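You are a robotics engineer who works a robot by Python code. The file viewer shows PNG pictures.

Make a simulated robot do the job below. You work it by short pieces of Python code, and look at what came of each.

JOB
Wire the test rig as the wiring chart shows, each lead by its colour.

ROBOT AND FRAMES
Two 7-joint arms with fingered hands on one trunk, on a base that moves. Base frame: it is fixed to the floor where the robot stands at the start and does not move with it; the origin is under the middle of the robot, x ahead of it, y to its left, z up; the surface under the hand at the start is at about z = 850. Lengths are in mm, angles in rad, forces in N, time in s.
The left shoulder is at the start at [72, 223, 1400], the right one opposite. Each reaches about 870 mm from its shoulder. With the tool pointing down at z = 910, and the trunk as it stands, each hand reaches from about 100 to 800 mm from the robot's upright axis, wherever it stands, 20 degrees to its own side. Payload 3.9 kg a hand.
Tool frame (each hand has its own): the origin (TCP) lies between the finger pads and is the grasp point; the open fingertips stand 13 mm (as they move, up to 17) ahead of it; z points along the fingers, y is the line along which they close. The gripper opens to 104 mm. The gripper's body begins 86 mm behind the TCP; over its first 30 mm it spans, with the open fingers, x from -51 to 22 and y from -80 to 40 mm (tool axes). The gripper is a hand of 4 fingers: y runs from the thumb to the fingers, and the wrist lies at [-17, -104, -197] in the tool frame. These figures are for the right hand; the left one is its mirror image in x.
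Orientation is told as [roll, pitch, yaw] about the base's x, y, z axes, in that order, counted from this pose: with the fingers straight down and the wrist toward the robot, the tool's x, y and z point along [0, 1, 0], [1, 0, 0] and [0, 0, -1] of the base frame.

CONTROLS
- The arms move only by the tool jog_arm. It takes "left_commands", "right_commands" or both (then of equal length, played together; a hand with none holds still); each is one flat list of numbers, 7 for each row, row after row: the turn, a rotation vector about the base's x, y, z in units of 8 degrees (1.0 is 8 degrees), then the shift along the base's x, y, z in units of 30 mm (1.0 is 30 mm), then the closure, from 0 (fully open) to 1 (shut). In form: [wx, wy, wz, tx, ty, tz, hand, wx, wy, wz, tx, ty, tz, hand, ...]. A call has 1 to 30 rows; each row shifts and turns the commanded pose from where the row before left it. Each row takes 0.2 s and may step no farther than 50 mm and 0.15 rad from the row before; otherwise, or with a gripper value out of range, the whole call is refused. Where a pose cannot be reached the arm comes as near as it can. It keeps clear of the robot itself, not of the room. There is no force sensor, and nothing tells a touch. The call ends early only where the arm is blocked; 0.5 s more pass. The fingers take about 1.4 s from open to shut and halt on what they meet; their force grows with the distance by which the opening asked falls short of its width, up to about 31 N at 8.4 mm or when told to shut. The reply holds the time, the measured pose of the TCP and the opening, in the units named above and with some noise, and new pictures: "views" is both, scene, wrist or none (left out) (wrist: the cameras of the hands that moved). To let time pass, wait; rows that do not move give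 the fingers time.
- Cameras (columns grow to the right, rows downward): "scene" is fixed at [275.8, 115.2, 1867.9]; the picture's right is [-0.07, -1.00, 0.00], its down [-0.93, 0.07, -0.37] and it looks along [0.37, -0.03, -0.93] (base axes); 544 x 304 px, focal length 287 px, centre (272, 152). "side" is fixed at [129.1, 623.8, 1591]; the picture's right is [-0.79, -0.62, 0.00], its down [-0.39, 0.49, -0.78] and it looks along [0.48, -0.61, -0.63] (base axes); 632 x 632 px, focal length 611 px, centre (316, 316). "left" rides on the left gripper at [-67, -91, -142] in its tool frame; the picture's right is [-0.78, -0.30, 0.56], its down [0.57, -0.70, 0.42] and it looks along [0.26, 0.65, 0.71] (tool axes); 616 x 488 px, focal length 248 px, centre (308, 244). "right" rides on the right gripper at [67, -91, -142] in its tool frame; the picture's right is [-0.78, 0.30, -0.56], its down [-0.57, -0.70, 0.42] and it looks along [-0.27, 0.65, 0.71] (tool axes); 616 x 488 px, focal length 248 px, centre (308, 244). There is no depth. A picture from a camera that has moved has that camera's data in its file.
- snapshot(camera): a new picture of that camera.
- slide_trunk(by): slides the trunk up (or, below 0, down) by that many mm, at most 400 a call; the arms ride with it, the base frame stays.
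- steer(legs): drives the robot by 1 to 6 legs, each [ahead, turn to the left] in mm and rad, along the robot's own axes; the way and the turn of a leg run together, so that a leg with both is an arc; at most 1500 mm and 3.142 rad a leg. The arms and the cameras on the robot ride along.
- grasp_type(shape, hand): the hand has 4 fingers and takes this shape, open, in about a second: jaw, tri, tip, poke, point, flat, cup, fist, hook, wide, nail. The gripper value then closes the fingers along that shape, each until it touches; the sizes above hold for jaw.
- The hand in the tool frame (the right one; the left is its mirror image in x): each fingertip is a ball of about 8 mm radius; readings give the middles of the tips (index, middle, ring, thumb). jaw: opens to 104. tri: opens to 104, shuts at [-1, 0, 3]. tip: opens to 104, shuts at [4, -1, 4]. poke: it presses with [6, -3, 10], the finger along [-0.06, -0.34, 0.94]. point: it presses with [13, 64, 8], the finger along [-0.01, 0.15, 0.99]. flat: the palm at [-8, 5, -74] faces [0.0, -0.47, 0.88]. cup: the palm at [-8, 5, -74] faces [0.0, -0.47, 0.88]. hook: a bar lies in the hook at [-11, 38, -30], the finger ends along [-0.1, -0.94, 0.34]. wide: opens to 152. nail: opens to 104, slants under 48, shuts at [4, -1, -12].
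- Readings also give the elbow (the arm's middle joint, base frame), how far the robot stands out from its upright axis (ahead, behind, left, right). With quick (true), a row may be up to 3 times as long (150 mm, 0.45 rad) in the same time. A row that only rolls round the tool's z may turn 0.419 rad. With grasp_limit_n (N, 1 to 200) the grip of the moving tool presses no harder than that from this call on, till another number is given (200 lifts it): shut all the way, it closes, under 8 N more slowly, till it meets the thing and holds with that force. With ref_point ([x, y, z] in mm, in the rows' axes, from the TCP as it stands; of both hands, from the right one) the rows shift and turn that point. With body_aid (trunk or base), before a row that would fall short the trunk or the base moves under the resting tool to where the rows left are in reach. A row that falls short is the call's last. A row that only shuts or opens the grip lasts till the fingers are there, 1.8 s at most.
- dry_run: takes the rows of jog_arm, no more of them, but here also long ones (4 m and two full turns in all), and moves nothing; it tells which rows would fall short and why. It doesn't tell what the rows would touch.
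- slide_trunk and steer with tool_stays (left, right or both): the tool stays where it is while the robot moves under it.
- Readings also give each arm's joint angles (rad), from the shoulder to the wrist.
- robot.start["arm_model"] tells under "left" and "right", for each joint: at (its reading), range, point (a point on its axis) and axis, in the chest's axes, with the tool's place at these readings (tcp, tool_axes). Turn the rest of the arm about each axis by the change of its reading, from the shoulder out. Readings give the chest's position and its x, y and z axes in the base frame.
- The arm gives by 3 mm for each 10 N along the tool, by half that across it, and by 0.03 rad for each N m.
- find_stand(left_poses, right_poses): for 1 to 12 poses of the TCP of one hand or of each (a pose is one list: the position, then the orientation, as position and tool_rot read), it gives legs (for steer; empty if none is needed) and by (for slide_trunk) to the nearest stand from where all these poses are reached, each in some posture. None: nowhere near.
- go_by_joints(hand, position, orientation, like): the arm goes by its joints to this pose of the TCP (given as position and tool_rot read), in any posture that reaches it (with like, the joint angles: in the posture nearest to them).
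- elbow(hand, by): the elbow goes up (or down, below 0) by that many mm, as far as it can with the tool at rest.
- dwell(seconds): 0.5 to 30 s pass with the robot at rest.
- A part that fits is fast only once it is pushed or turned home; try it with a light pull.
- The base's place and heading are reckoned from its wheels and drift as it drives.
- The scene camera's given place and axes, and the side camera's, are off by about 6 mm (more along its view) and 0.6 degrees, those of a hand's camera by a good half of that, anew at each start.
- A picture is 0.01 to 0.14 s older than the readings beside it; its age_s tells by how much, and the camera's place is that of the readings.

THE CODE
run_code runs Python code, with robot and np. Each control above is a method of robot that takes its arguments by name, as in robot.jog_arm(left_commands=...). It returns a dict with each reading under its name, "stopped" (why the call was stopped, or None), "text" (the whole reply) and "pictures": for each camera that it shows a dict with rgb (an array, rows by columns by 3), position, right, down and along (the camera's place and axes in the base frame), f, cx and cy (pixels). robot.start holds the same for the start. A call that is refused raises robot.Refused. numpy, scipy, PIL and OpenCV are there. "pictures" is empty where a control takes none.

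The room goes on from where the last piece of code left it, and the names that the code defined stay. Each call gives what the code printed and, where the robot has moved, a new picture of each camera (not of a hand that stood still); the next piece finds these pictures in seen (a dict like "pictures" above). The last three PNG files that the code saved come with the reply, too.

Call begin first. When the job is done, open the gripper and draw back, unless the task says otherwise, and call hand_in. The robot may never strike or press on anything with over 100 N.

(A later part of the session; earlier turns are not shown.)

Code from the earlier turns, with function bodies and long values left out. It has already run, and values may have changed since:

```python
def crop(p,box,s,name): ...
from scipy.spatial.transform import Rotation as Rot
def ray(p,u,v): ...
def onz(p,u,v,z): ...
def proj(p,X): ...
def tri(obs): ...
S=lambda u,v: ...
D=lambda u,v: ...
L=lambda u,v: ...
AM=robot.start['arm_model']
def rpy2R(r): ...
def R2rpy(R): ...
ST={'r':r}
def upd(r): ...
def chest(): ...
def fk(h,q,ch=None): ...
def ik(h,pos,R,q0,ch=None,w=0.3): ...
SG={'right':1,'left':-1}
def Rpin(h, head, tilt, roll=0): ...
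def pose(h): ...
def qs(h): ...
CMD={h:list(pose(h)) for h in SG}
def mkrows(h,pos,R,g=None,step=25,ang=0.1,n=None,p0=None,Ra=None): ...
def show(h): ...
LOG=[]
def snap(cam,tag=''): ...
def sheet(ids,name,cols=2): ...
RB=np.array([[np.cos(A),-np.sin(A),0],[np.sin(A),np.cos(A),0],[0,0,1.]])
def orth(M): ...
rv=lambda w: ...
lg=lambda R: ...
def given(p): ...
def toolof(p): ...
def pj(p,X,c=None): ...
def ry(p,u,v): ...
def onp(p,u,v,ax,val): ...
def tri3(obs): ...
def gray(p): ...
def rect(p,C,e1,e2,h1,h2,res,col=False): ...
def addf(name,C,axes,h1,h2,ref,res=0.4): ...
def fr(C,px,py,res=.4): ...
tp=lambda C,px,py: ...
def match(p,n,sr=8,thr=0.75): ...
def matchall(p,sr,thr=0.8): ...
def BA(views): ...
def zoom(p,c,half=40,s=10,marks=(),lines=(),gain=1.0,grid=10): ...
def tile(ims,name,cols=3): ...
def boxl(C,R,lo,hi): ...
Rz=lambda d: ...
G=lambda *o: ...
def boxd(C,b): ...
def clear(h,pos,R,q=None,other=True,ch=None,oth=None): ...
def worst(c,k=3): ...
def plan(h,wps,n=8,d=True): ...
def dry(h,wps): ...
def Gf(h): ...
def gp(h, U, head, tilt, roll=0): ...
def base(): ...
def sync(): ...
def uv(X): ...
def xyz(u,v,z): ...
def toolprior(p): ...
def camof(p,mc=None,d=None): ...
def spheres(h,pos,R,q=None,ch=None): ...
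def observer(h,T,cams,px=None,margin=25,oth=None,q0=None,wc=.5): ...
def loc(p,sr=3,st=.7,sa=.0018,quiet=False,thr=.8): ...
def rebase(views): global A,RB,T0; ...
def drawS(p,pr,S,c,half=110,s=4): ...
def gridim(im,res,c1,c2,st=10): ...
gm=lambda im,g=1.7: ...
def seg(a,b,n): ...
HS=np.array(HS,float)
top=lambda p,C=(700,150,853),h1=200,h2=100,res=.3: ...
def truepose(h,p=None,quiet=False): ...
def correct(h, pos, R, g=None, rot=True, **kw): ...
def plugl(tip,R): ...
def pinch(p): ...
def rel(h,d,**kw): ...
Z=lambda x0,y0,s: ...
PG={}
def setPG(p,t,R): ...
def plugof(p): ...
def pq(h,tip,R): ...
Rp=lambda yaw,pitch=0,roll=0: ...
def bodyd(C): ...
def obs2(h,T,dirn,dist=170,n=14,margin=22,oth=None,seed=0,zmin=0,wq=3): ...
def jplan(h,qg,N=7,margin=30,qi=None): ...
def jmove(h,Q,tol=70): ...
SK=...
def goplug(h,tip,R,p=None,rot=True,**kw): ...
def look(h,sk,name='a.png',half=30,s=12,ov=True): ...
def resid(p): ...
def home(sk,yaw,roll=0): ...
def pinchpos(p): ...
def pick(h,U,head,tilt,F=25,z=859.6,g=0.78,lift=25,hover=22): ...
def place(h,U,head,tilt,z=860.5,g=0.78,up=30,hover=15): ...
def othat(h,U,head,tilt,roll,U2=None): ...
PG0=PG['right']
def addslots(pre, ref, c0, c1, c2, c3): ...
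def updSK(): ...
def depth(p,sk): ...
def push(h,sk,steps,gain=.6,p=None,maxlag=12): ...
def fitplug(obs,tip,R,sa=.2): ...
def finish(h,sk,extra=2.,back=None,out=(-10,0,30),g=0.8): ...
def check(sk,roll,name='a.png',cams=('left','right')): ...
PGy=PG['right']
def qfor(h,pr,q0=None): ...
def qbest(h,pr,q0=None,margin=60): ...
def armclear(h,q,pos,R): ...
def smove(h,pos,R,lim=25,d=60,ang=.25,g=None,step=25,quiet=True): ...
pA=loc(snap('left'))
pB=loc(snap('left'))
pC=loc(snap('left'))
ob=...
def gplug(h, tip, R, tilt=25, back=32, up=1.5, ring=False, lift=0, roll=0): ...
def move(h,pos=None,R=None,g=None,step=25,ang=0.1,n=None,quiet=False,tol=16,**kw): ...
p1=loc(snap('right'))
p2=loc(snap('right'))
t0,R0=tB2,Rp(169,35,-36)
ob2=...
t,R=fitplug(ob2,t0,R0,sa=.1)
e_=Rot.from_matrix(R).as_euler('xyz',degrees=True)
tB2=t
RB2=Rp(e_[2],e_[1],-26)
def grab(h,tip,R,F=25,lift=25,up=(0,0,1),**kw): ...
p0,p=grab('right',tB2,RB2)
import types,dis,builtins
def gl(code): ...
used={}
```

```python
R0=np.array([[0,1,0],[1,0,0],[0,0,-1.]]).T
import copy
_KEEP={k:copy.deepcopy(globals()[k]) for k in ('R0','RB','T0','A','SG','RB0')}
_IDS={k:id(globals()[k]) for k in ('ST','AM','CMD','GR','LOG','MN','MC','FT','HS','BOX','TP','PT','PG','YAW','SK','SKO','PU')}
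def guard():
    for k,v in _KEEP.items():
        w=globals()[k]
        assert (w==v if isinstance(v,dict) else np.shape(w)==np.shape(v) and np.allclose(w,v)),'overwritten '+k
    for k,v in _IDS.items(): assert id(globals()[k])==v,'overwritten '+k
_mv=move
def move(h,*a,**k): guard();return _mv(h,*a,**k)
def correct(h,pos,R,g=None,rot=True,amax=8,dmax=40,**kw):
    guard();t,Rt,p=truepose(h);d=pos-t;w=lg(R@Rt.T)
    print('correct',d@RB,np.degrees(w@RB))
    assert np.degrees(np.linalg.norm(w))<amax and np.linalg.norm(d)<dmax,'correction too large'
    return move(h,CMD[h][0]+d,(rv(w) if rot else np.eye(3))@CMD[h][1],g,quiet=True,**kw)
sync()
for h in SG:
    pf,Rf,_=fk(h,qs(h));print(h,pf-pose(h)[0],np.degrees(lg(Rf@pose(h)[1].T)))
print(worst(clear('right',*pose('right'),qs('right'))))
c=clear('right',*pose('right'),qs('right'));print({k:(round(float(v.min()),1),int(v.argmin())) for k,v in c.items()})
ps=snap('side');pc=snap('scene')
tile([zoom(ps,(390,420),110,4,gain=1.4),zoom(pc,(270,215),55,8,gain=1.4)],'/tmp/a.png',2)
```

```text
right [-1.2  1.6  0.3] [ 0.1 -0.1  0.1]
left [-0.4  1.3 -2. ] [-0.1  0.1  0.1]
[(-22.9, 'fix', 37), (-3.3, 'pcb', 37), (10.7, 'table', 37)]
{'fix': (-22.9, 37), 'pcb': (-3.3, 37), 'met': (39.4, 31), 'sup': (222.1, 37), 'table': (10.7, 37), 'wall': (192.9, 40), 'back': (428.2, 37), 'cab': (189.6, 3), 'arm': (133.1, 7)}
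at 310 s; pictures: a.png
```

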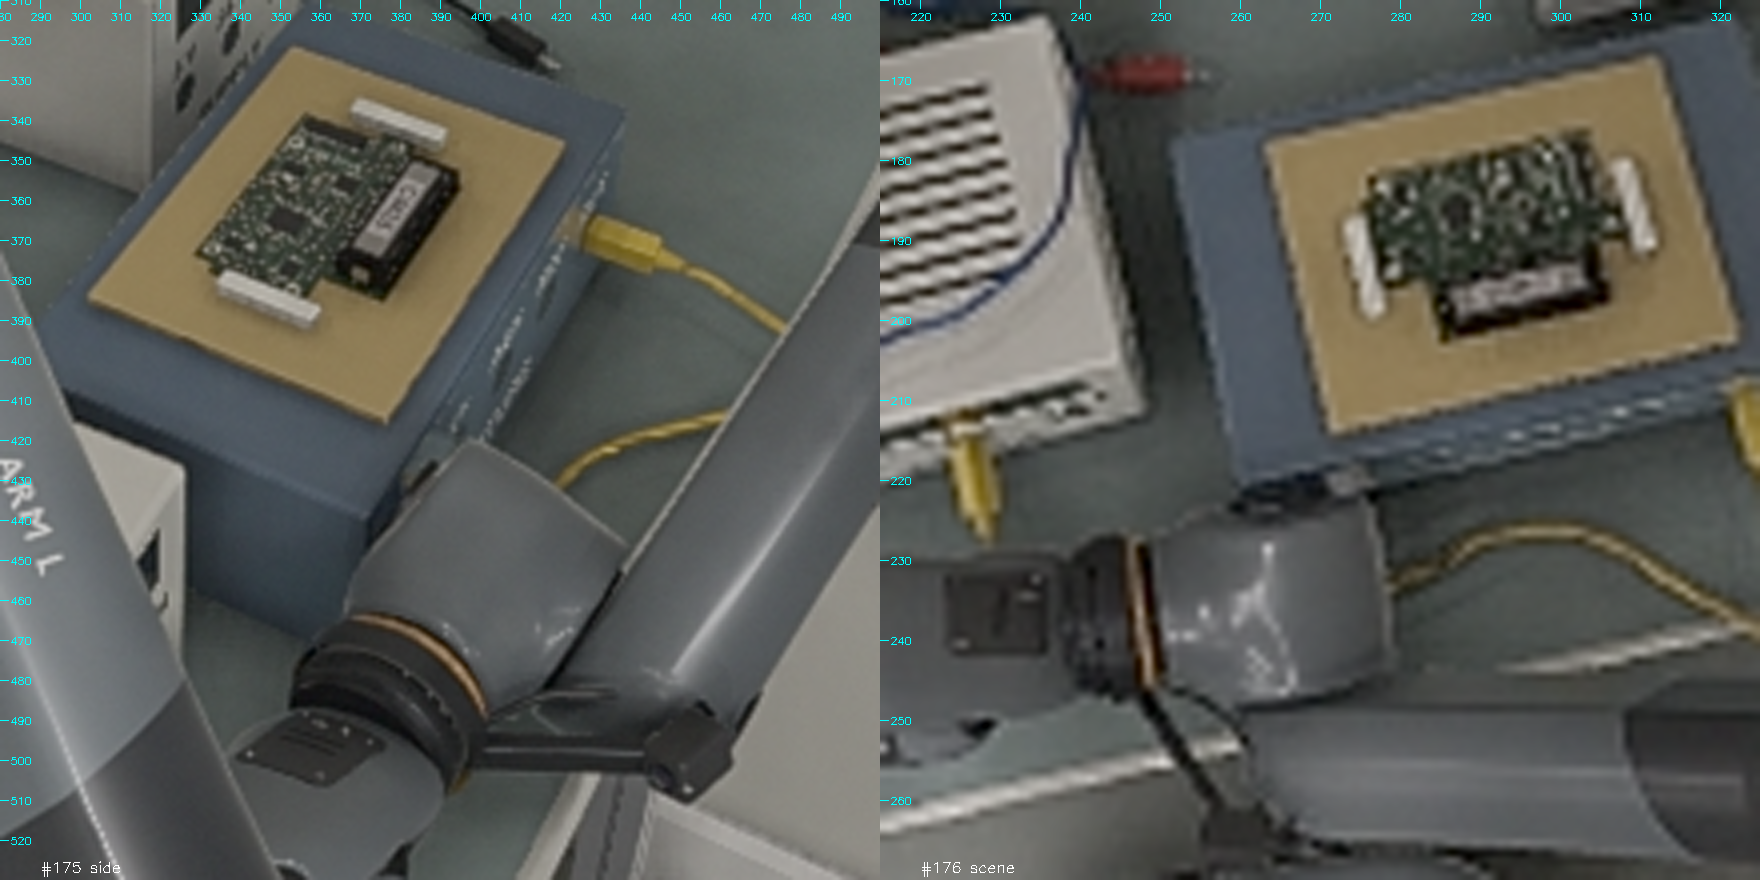

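```python
rel('right',(-8,0,10),step=6,quiet=True)
move('right',*gplug('right',tB2,RB2,lift=50),step=10,ang=.07)
print(ST['r']['chest position'],ST['r']['chest axes'],ST['r']['robot x, y, heading'])
print(worst(clear('right',*pose('right'),qs('right'))))
ps2=snap('side');pc2=snap('scene')
old=[x for x in LOG if x['cam']=='side'][-3]
tile([zoom(x,(370,380),110,4,gain=1.4,grid=20) for x in (old,ps2)],'/tmp/a.png',2)
```

```text
right uvz [381.8 277.9 916.8] err [ 3.9  0.9 -2.9] rot err [ 0.1 -0.4 -0.1] w 23.7 elb [ 179.8 -204.2 1129.4] q [0.244, 0.611, -1.374, 1.88, -0.047, -0.195, 0.41] stop None
[30.2, 177.1, 1372.5] [[0.997, 0.0779, 0.0002], [-0.0779, 0.997, -0.0001], [-0.0002, 0.0001, 1.0]] [29.5, 175.0, 0.078]
[(48.9, 'table', 1), (53.4, 'met', 29), (81.7, 'fix', 37)]
at 313 s; pictures: scene, right, side, a.png
```

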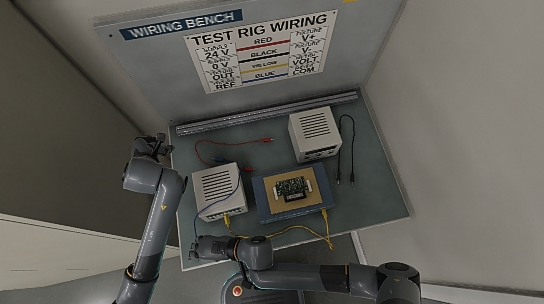

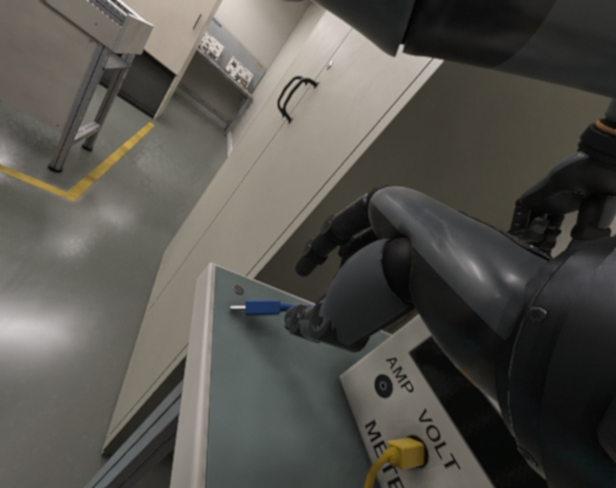

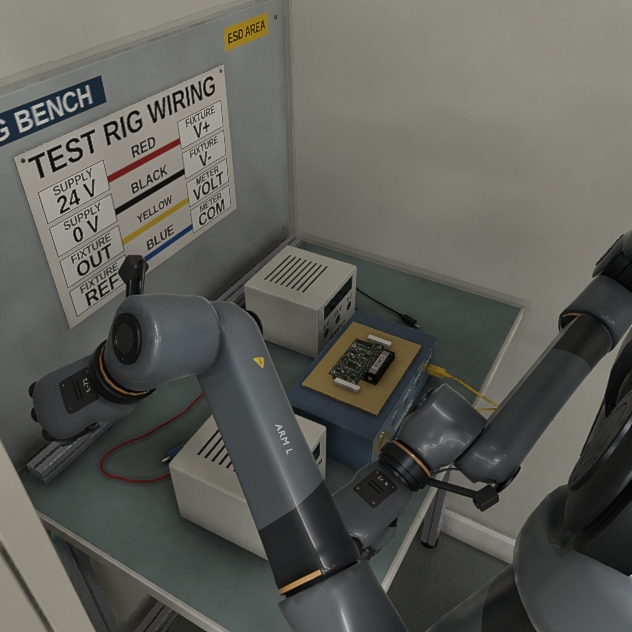

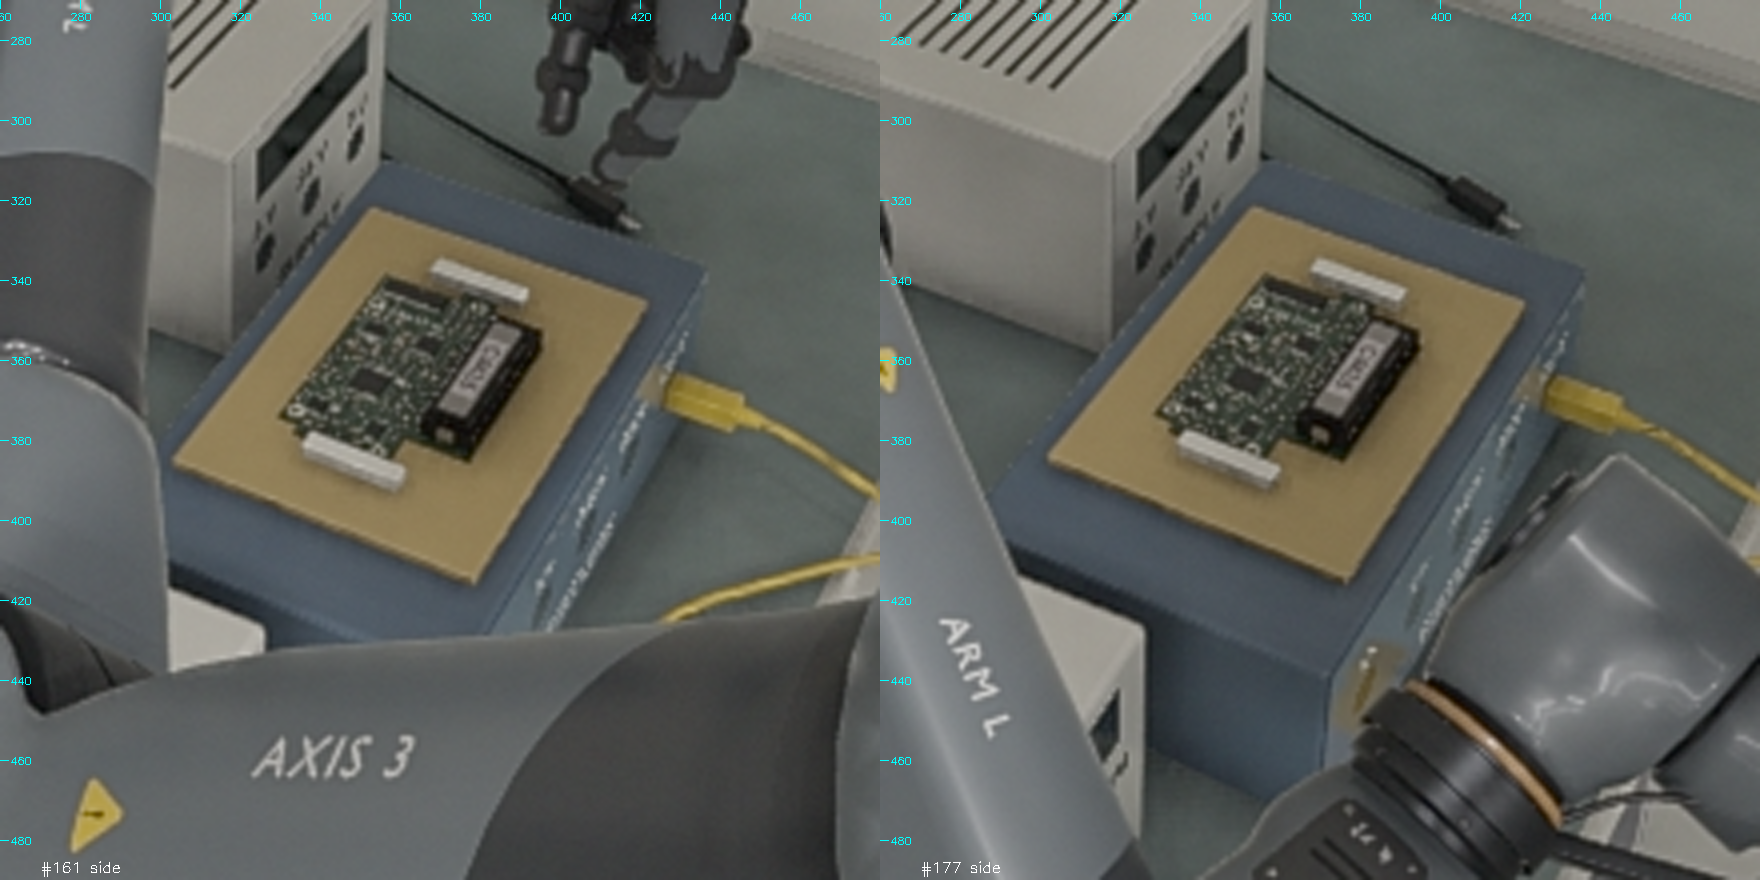

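```python
sync()
p1=loc(snap('right'));pl=loc(snap('left'))
correct('right',*gplug('right',tB2,RB2,lift=26),step=8)
p2=loc(snap('right'))
Rq=Rp(169.4,33.7,-36)
tile([zoom(x,pj(x,tB2+Rq@[-27,0,0]),40,8,gain=1.6,grid=10,lines=l) for l in ([],plugl(tB2,Rq)) for x in (p1,p2)],'/tmp/a.png',2)
```

```text
loc 179 right 4 med 0.07 max 0.11 [ 0.1 -0.3  0.7] [-0.7 -0.5  0.1]
no features 180
loc 181 right 4 med 0.07 max 0.12 [ 0.1 -0.3  0.7] [-0.7 -0.6  0.1]
correct [ -0.   10.2 -20.2] [-0.   0.5  0. ]
loc 182 right 2 med 0.08 max 0.08 [0.1 0.  0.3] [ 0.  -0.1  0. ]
at 314 s; pictures: scene, right, side, a.png
```

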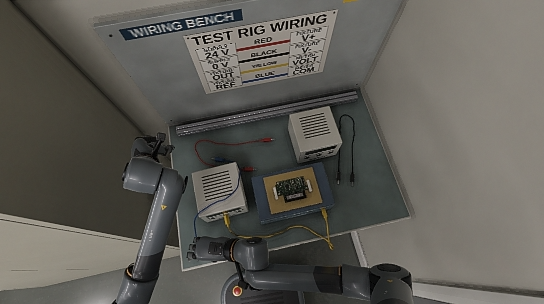

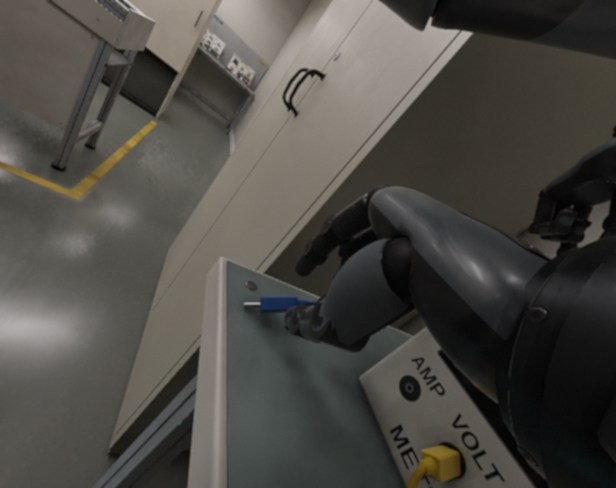

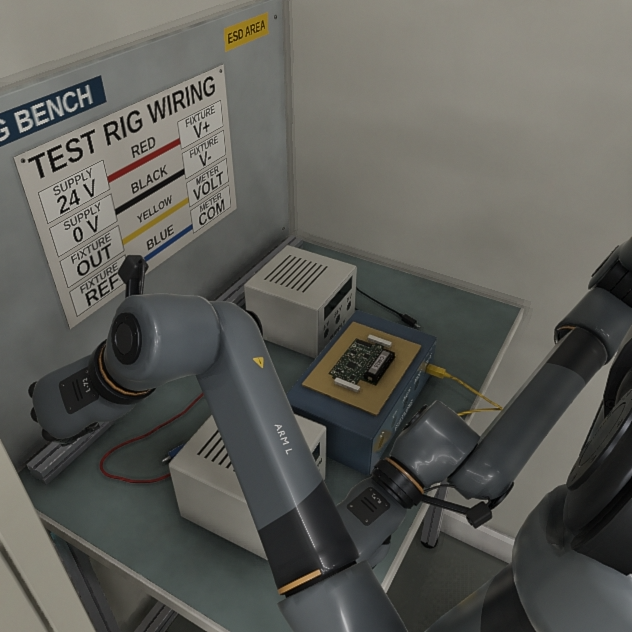

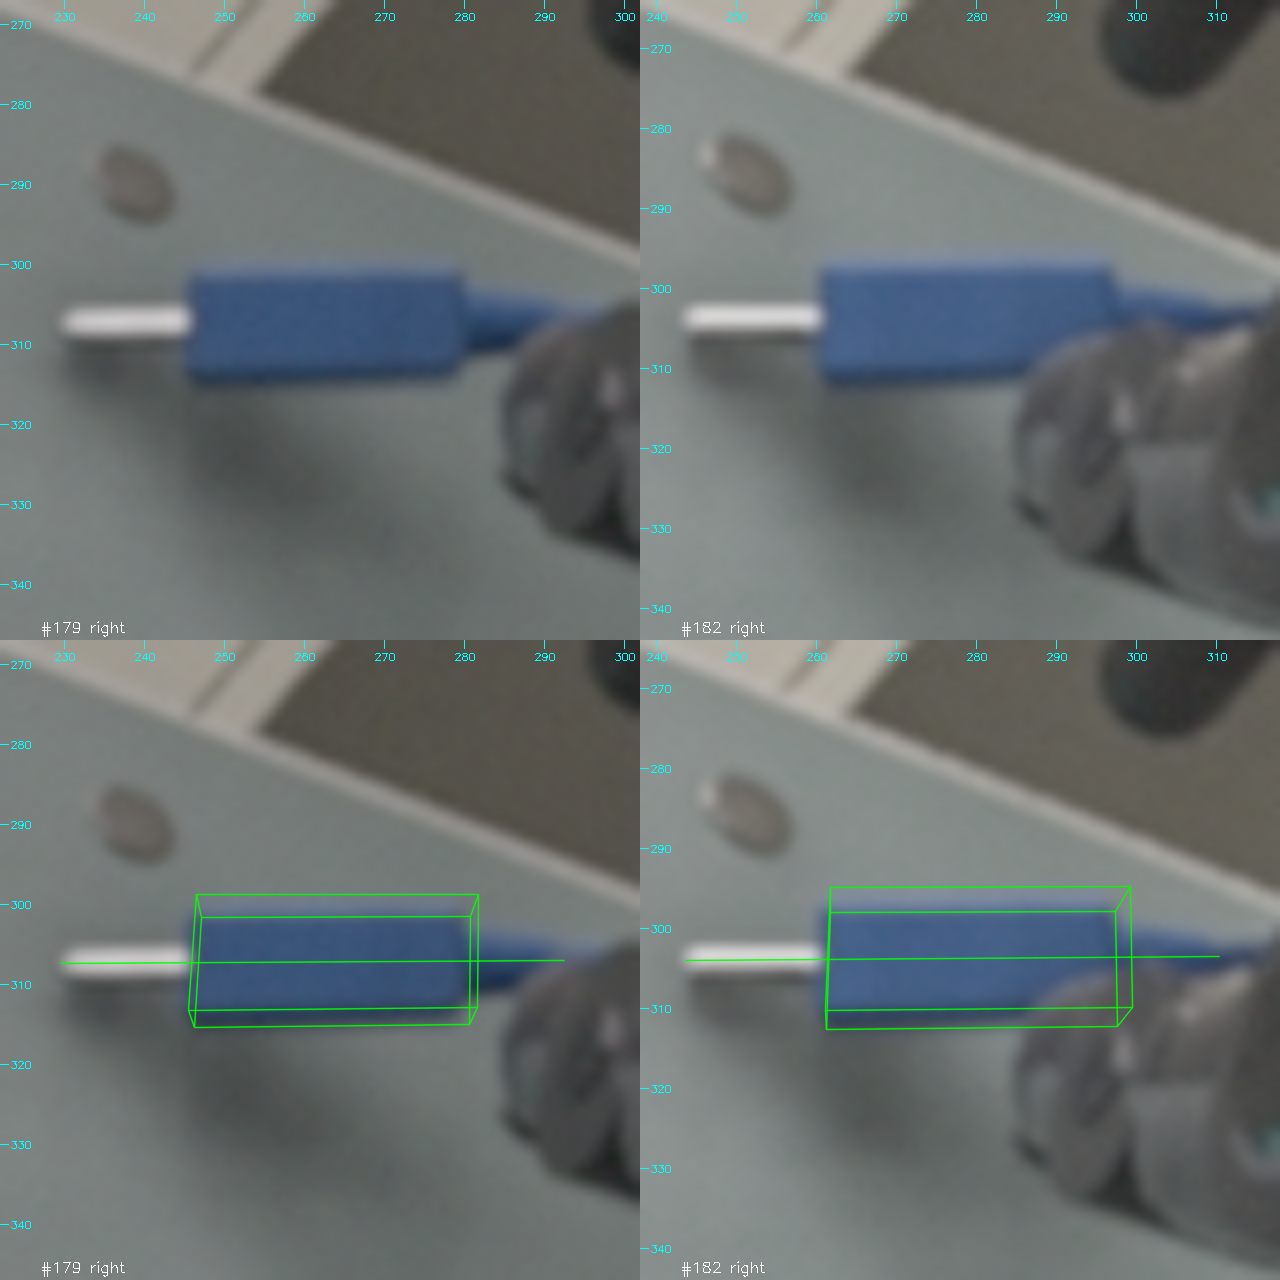

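```python
p_,R_=gplug('right',tB2,RB2);q,e=ik('right',p_,R_,qs('right'));print(worst(clear('right',p_,R_,q)))
tB2=tB2+RB2@[0.8,0,0]
pg0,pg1=grab('right',tB2,RB2)
setPG(pg0,tB2,RB2);t,R=plugof(pg1)
tile([zoom(x,pj(x,pinchpos(x)),45,7,gain=1.6,grid=10,lines=l) for x,l in ((pg0,[]),(pg1,[]),(pg1,plugl(t,R)))],'/tmp/a.png',3)
```

```text
[(7.9, 'table', 1), (53.1, 'met', 31), (55.9, 'fix', 37)]
loc 183 right 2 med 0.07 max 0.07 [0.1 0.  0.3] [ 0.  -0.1  0. ]
correct [  1.2   3.1 -10.5] [ 0.3 -0.2 -0. ]
loc 184 right 2 med 0.07 max 0.07 [0.  0.2 0.3] [ 0.  -0.1  0.1]
correct [  2.2   8.  -13.5] [-0.1 -0.1 -0. ]
loc 185 right 1 med 0.05 max 0.05 [0.2 0.  0.8] [-0.3 -0.4  0.1]
correct [ 0.8 -0.   0.1] [-0.  -0.1 -0. ]
loc 186 right 1 med 0.04 max 0.04 [ 0.3 -0.1  0.7] [-0.3 -0.4  0. ]
widths 6.0 4.7
loc 187 right 3 med 0.21 max 1.99 [-0.4  0.2  0.7] [-0.1 -0.2 -0.1]
lifted [382.7 301.7 896.1] 3.6 [[7.8, 8.9, 3.6], [-11.5, -1.4, -57.7], [-29.3, -3.5, -64.2], [-4.1, -9.8, 1.2]]
at 320 s; pictures: scene, right, side, a.png
```

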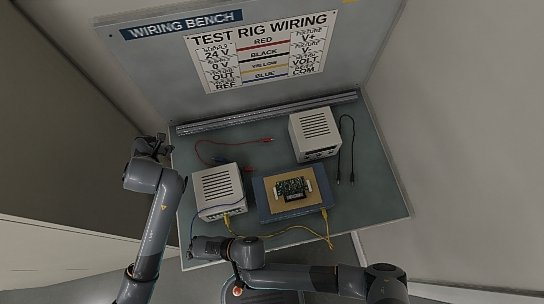

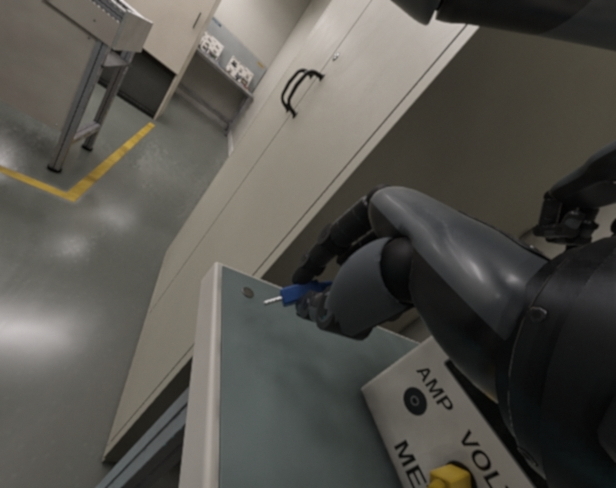

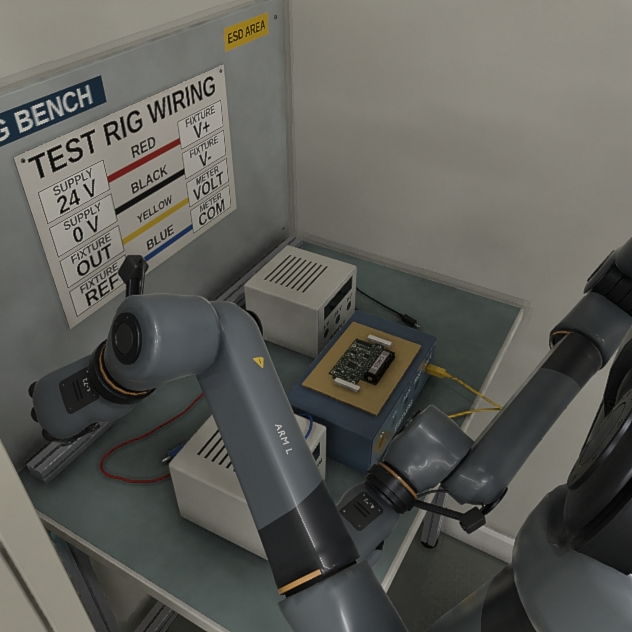

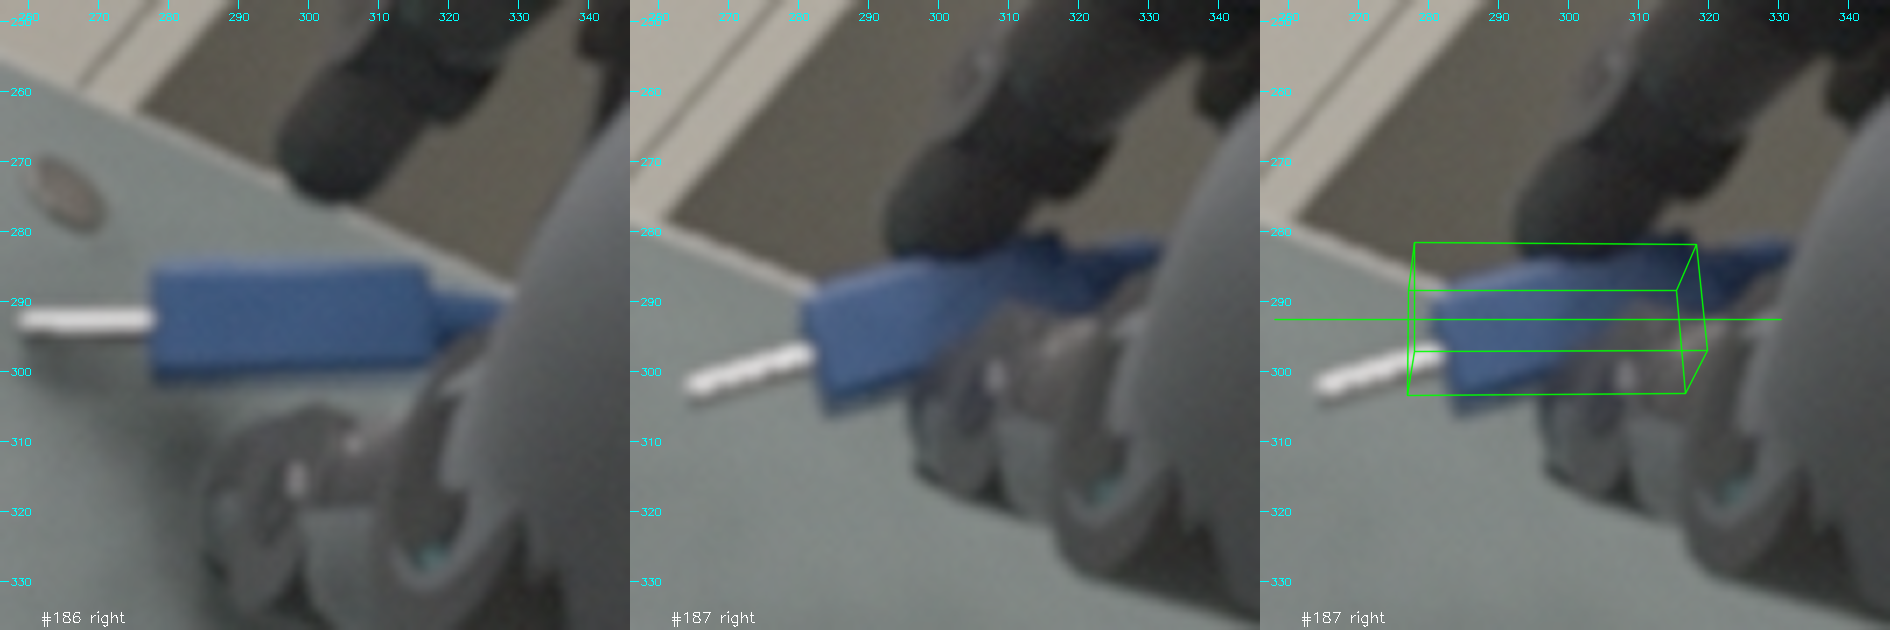

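```python
print([ (n_,v_[0],Rot.from_matrix(v_[1]).as_euler('xyz',degrees=True)) for n_,v_ in (('now',PG['right']),('y',PGy),('0',PG0))])
t,R=plugof(pg1)
# rotate the guess about the pinch so that it is square to the line between the fingertips
cen=t+R@[-32,0,0];Rg=R@Rz(15);t,R=fitplug([(pg1,'tip',264,302.3),(pg1,'base',282.3,297.3),(pg1,'axis',330,283)],cen+Rg@[32,0,0],Rg,sa=.1)
setPG(pg1,t,R);print(PG['right'][0],Rot.from_matrix(PG['right'][1]).as_euler('xyz',degrees=True))
for roll in (25,35,45):
    p_,R_=pq('right',SK['COM']+[-2,0,0],Rp(1.6,0,roll));q,e=ik('right',p_,R_,np.array([0,.5,-1,1.8,0,-1,2.6]))
    print(roll,q.round(2),round(e,1),worst(clear('right',p_,R_,q)))
```

```text
[('now', array([ 29.3, -12.6,  18.2]), array([-174.8,  -24.6,  -24.3])), ('y', array([ 26.6, -12.7,  23.4]), array([-177.2,  -30.4,  -23.2])), ('0', array([ 27.4, -11.8,  20.3]), array([179.7, -23.8, -21.3]))]
plug tip [365.3 303.5 873.6] roll,pitch(down+),yaw [ -14.3   39.9 -171. ] res [[0.0, 0.4], [-0.1, -0.5], [-0.2]]
[ 21.2 -15.2  21.1] [-167.5  -22.4  -42.5]
25 [-0.1 -0.2 -0.8  1.6 -0.4 -1.9  3. ] 0.0 [(12.9, 'fix', 8), (14.2, 'met', 12), (36.2, 'table', 0)]
35 [-0.1 -0.1 -0.8  1.8 -0.1 -1.9  3. ] 0.0 [(6.4, 'fix', 8), (14.1, 'met', 12), (34.0, 'table', 0)]
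45 [-0.1  0.  -0.7  1.9  0.1 -1.8  3. ] 0.0 [(2.5, 'fix', 8), (14.1, 'met', 12), (30.3, 'table', 3)]
at 320 s; pictures: none, as the robot has not moved
```

```python
print(AM['right']['range']); 
print([(i,np.round(s,0).tolist()) for i,s in enumerate(HS if not isinstance(HS,dict) else HS['right'])])
for roll in (0,15,25,35,45):
    p_,R_=pq('right',SK['COM']+[14,0,0],Rp(1.6,0,roll));q,e=ik('right',p_,R_,np.array([0,.5,-1,1.8,0,-1,2.6]))
    print(roll,np.round(q,2).tolist(),round(e,1),worst(clear('right',p_,R_,q)))
```

```text
[[-1.15192, 2.96706], [-0.40143, 2.56563], [-2.56563, 2.56563], [0.03491, 2.51327], [-2.86234, 2.86234], [-2.00713, 2.00713], [-3.00197, 3.00197]]
[(0, [8.0, 13.0, 4.0, 8.0]), (1, [-0.0, -15.0, 3.0, 8.0]), (2, [8.0, 19.0, -1.0, 8.0]), (3, [9.0, 25.0, -5.0, 9.0]), (4, [9.0, 29.0, -13.0, 9.0]), (5, [10.0, 32.0, -22.0, 10.0]), (6, [10.0, 36.0, -30.0, 10.0]), (7, [10.0, 35.0, -42.0, 10.0]), (8, [11.0, 34.0, -55.0, 10.0]), (9, [12.0, 34.0, -68.0, 11.0]), (10, [12.0, 33.0, -80.0, 11.0]), (11, [0.0, -19.0, -5.0, 9.0]), (12, [1.0, -23.0, -13.0, 10.0]), (13, [2.0, -26.0, -21.0, 11.0]), (14, [2.0, -28.0, -30.0, 12.0]), (15, [2.0, -30.0, -38.0, 12.0]), (16, [3.0, -33.0, -46.0, 13.0]), (17, [4.0, -30.0, -59.0, 15.0]), (18, [5.0, -28.0, -72.0, 17.0]), (19, [5.0, -25.0, -95.0, 17.0]), (20, [-11.0, -4.0, -46.0, 8.0]), (21, [-11.0, 7.0, -32.0, 9.0]), (22, [-11.0, 20.0, -32.0, 9.0]), (23, [-11.0, 33.0, -33.0, 10.0]), (24, [-11.0, 33.0, -55.0, 10.0]), (25, [-11.0, 33.0, -80.0, 11.0]), (26, [-31.0, -7.0, -54.0, 8.0]), (27, [-31.0, 4.0, -40.0, 9.0]), (28, [-32.0, 16.0, -39.0, 9.0]), (29, [-33.0, 28.0, -38.0, 10.0]), (30, [-33.0, 29.0, -60.0, 10.0]), (31, [-34.0, 30.0, -80.0, 12.0]), (32, [5.0, 5.0, -95.0, 17.0]), (33, [-33.0, 5.0, -95.0, 18.0]), (34, [-14.0, -20.0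, -110.0, 30.0]), (35, [-15.0, -45.0, -128.0, 38.0]), (36, [-17.0, -70.0, -155.0, 45.0]), (37, [-17.0, -104.0, -197.0, 58.0]), (38, [67.0, -91.0, -142.0, 24.0]), (39, [40.0, -85.0, -150.0, 18.0])]
0 [0.02, -0.38, -0.75, 1.22, -0.74, -1.96, 2.98] 16.1 [(-1.8, 'met', 12), (8.4, 'arm', 37), (28.0, 'fix', 6)]
15 [-0.02, -0.33, -0.74, 1.4, -0.56, -1.92, 2.98] 0.0 [(-1.8, 'met', 12), (18.6, 'fix', 7), (36.5, 'arm', 37)]
25 [-0.02, -0.21, -0.75, 1.57, -0.33, -1.9, 2.98] 0.0 [(-1.8, 'met', 12), (9.6, 'fix', 8), (36.2, 'table', 0)]
35 [-0.03, -0.11, -0.73, 1.71, -0.12, -1.86, 2.98] 0.0 [(-1.8, 'met', 12), (-0.1, 'fix', 9), (34.0, 'pcb', 10)]
45 [-0.04, -0.0, -0.69, 1.82, 0.11, -1.8, 2.98] 0.0 [(-10.9, 'fix', 9), (-1.9, 'met', 12), (24.9, 'pcb', 10)]
at 320 s; pictures: none, as the robot has not moved
```

```python
W=[pq('right',(365,285,925),Rp(165,25,-10)),pq('right',(385,245,950),Rp(120,12,0)),pq('right',(420,200,950),Rp(70,3,12)),pq('right',(448,150,925),Rp(20,0,25))]
plan('right',W)
```

```text
right q [-0.07, 0.42, -1.17, 2.01, -0.21, -0.66, 0.59] e 0.0 elb [  94.  -147.2 1096.9] min clear [(36.0, 'table', 1), (42.0, 'met', 29), (75.3, 'arm', 10)]
right q [-0.48, 0.04, -1.05, 2.0, -0.77, -1.08, 1.06] e 0.0 elb [  -8.4  -26.  1107.8] min clear [(41.4, 'arm', 38), (44.2, 'met', 29), (83.0, 'table', 1)]
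right q [-0.63, -0.33, -0.94, 1.85, -1.05, -1.4, 1.64] e 0.0 elb [  -4.9   80.2 1141.3] min clear [(34.2, 'arm', 38), (42.1, 'met', 5), (59.6, 'fix', 23)]
right q [-0.39, -0.38, -0.76, 1.76, -0.75, -1.78, 2.42] e 0.0 elb [  54.6   77.6 1120.6] min clear [(18.0, 'fix', 5), (45.4, 'met', 5), (51.3, 'pcb', 7)]
every row is in reach
at 320 s; pictures: scene, side
```

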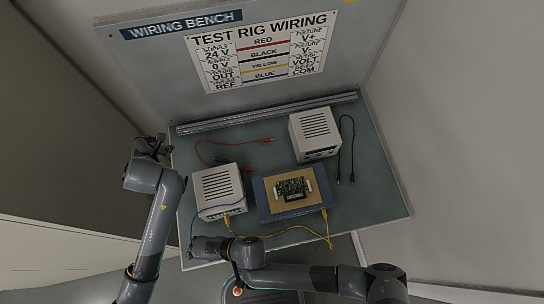

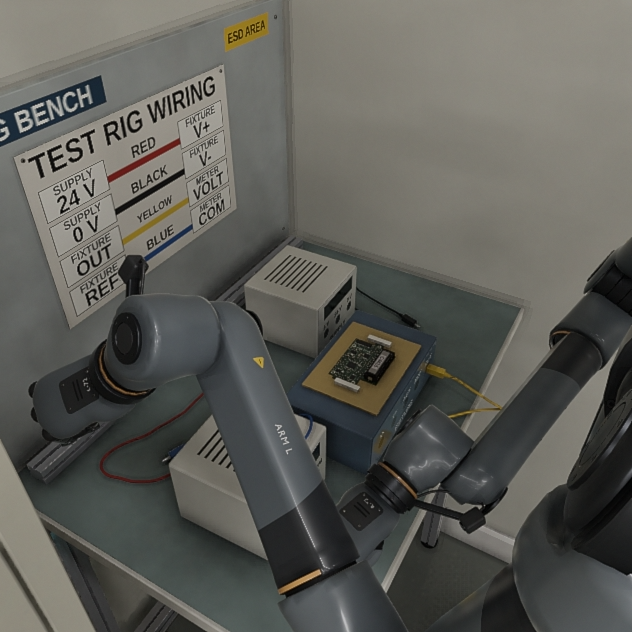

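```python
W=[pq('right',(365,270,930),Rp(165,25,-10)),pq('right',(385,205,955),Rp(120,12,5)),pq('right',(420,165,955),Rp(70,3,18)),pq('right',(445,152,935),Rp(25,0,27))]
plan('right',W,d=False)
smove('right',*W[0],step=15);smove('right',*W[1],step=15,quiet=False)
```

```text
right q [-0.07, 0.47, -1.16, 2.05, -0.19, -0.66, 0.6] e 0.0 elb [  94.3 -162.5 1102.4] min clear [(36.6, 'table', 1), (42.7, 'met', 29), (79.0, 'fix', 37)]
right q [-0.42, 0.12, -1.01, 2.11, -0.65, -1.24, 1.01] e 0.0 elb [   5.4  -51.  1100.8] min clear [(46.4, 'met', 29), (68.6, 'arm', 38), (73.7, 'fix', 29)]
right q [-0.53, -0.28, -0.86, 1.96, -0.87, -1.56, 1.54] e 0.0 elb [  12.6   60.8 1124.1] min clear [(38.9, 'fix', 3), (41.6, 'met', 5), (54.4, 'pcb', 23)]
right q [-0.4, -0.38, -0.76, 1.81, -0.74, -1.79, 2.3] e 0.0 elb [  51.3   78.2 1121.6] min clear [(19.6, 'fix', 5), (45.2, 'met', 4), (46.1, 'pcb', 6)]
right uvz [396.5 177.1 973.6] err [ 0.6 -0.2  3. ] rot err [-0.   0.3  0.2] w 3.9 elb [  29.   -78.  1095.8] q [-0.319, 0.201, -1.052, 2.129, -0.592, -1.304, 1.105] stop None
[(48.2, 'met', 4), (69.4, 'arm', 38), (75.7, 'fix', 29)]
at 326 s; pictures: scene, right, side
```

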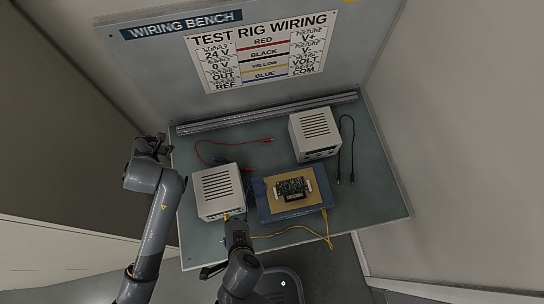

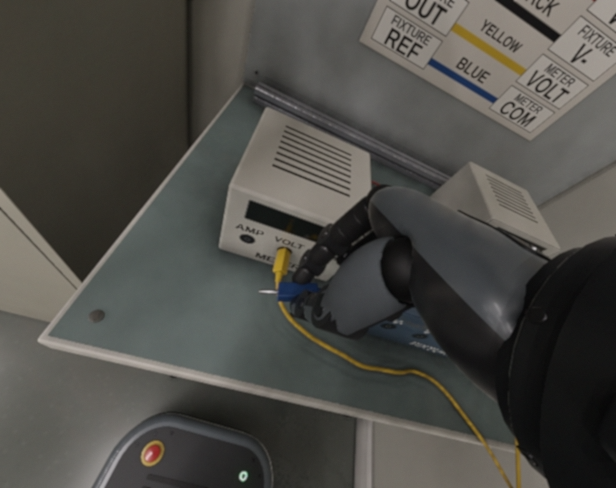

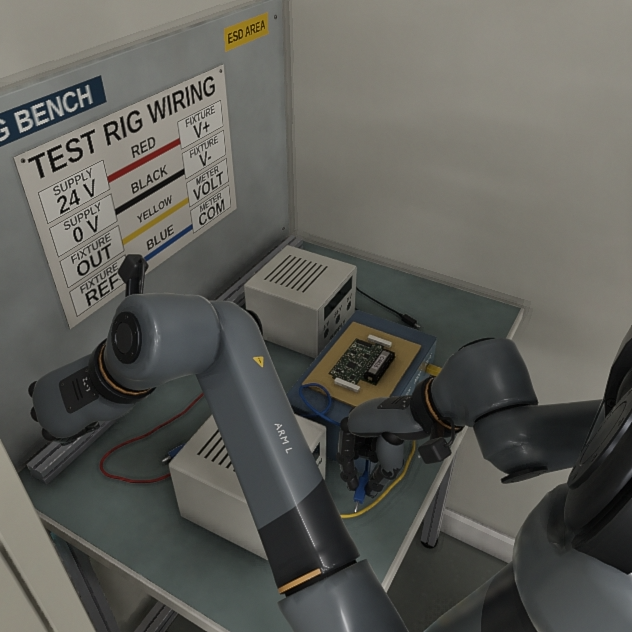

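```python
smove('right',*W[2],step=15);smove('right',*W[3],step=15,quiet=False)
pr=loc(snap('right'));print(ST['r']['right_fingertips'])
qo=np.array([0.09,1.18,-1.1,1.87,-1.39,-0.7,1.76])
p_,R_,_=fk('left',qo);print(uv(p_),worst(clear('left',p_,R_,qo)))
```

```text
right uvz [415.1 138.2 947.1] err [-0.5 -0.9  2. ] rot err [0.2 0.1 0.4] w 3.9 elb [  91.3  -12.2 1084.4] q [-0.148, -0.07, -0.881, 1.906, -0.353, -1.981, 2.592] stop None
[(20.3, 'fix', 5), (48.5, 'pcb', 7), (50.4, 'met', 12)]
loc 188 right 9 med 0.36 max 2.86 [0.1 0.6 1.1] [-2.3  1.9 -4.8]
[[8.5, 8.5, 3.5], [-11.5, -1.4, -57.7], [-29.3, -3.5, -64.2], [0.2, -10.7, 2.7]]
[541.2 330.8 956. ] [(28.8, 'met', 5), (75.4, 'cab', 36), (88.7, 'table', 1)]
at 335 s; pictures: scene, right, side
```

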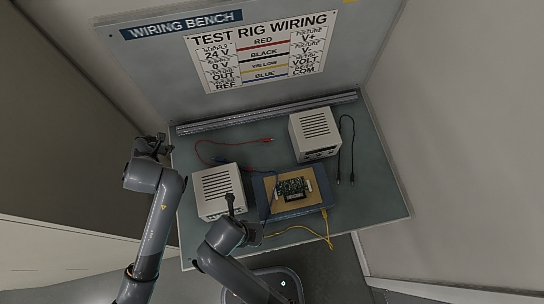

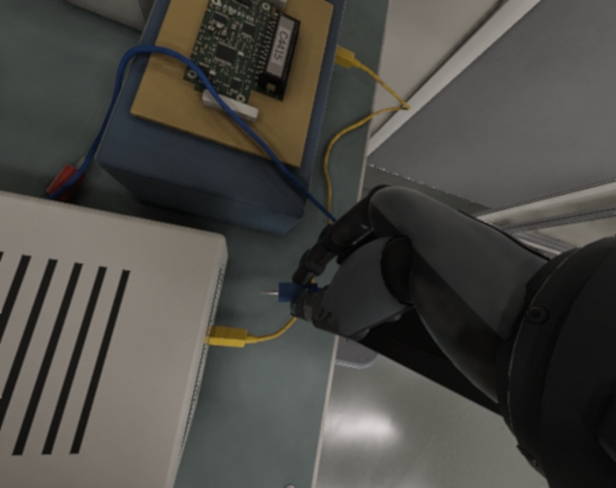

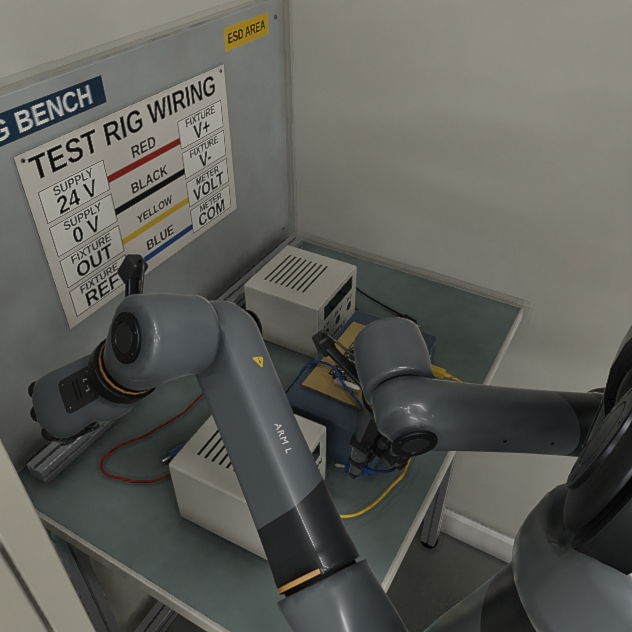

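```python
PG['right']=(PG0[0].copy(),PG0[1].copy())
print(plugof(pr)[0],Rot.from_matrix(plugof(pr)[1]).as_euler('xyz',degrees=True))
Q=jplan('left',qo)
```

```text
[449.5 146.1 937.5] [21.5  7.6  7. ]
  [ 694.  326. 1088.] elb [ 246.  463. 1107.] [(67.8, 'body', 44), (73.4, 'cab', 42)]
  [ 697.  336. 1096.] elb [ 241.  494. 1117.] [(67.2, 'cab', 42), (81.3, 'arm', 37)]
  [ 693.  336. 1098.] elb [ 236.  524. 1129.] [(63.9, 'cab', 42), (64.4, 'arm', 37)]
  [ 682.  330. 1091.] elb [ 231.  552. 1145.] [(54.7, 'arm', 37), (63.7, 'cab', 42)]
  [ 661.  321. 1072.] elb [ 224.  578. 1165.] [(54.0, 'arm', 37), (63.3, 'cab', 43)]
  [ 632.  314. 1042.] elb [ 217.  602. 1187.] [(60.6, 'arm', 37), (63.0, 'cab', 43)]
  [ 592.  316. 1002.] elb [ 210.  623. 1212.] [(46.4, 'met', 0), (66.2, 'cab', 43)]
  [541. 331. 956.] elb [ 203.  642. 1239.] [(28.8, 'met', 5), (75.4, 'cab', 36)]
every row is in reach
at 335 s; pictures: scene, side
```

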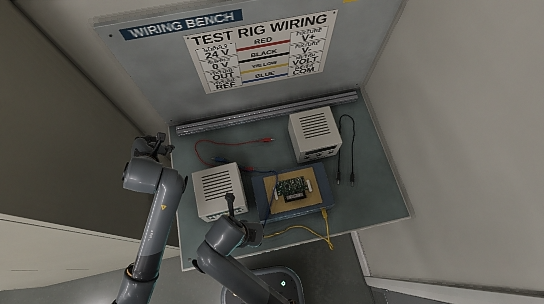

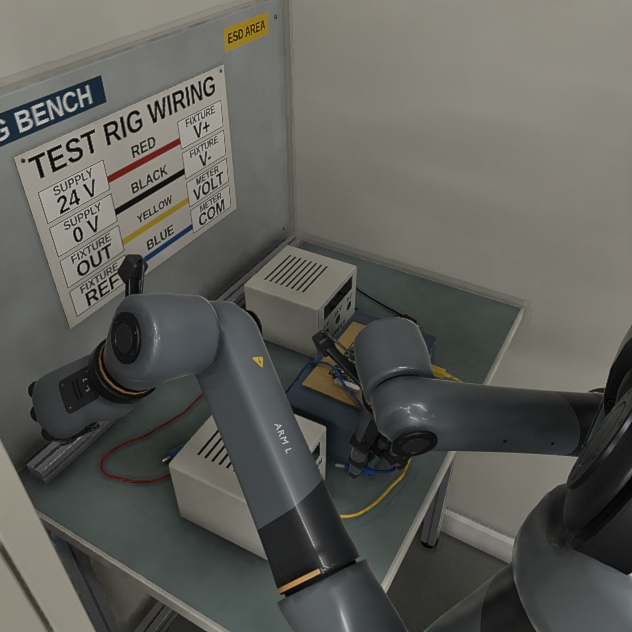

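```python
def jmove(h,Q,tol=70,lim=18):
    for q in Q[1:]:
        p,R,pts=fk(h,q)
        qq,e=ik(h,p,R,qs(h));c=armclear(h,qq,p,R)
        if c[0]<lim:
            dz=pts[3][2]-ST['r'][h+'_elbow'][2];print('pre-adjust elbow',c,round(dz));upd(robot.elbow(hand=h,by=float(dz)))
            qq,e=ik(h,p,R,qs(h));c=armclear(h,qq,p,R)
            if c[0]<lim: show(h);raise RuntimeError('arm clearance %s'%(c,))
        move(h,p,R,quiet=True)
        e=np.linalg.norm(pts[3]-ST['r'][h+'_elbow'])
        if e>tol:
            dz=pts[3][2]-ST['r'][h+'_elbow'][2];print('elbow off by',round(e),'dz',round(dz))
            if abs(dz)>10: upd(robot.elbow(hand=h,by=float(dz)))
            e=np.linalg.norm(pts[3]-ST['r'][h+'_elbow'])
            if e>1.6*tol: show(h);raise RuntimeError('elbow off')
        c=armclear(h,qs(h),p,R)
        if c[0]<lim-8: show(h);raise RuntimeError('arm close %s'%(c,))
    show(h);print(worst(clear(h,*pose(h),qs(h))))
jmove('left',Q)
a,p=look('right','COM','/tmp/a.png');resid(a);resid(p)
```

```text
left uvz [542.  329.9 958.2] err [ 0.6 -0.   1. ] rot err [ 0.1 -0.1 -0.1] w 22.0 elb [ 169.6  635.6 1220.7] q [-0.063, 1.103, -0.902, 1.862, -1.466, -0.585, 1.73] stop None
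[(28.8, 'met', 5), (75.6, 'cab', 36), (90.9, 'table', 1)]
loc 189 left 18 med 0.04 max 0.35 [ 0.3 -0.4 -0.4] [ 0.4 -0.4 -0.5]
loc 190 right 9 med 0.33 max 2.79 [0.2 0.7 1. ] [-0.9  1.8 -4.2]
tip [449.2 145.9 937.4] tip-socket [-30.5   3.2  45.3] rpy [21.6  7.5  7. ] w 3.9
189 {'m': (7, [0.01, -0.0]), 'c': (11, [-0.0, 0.0])}
190 {'m': (5, [0.15, 0.05]), 'f': (4, [-1.1, -0.58])}
at 344 s; pictures: scene, left, side, a.png
```

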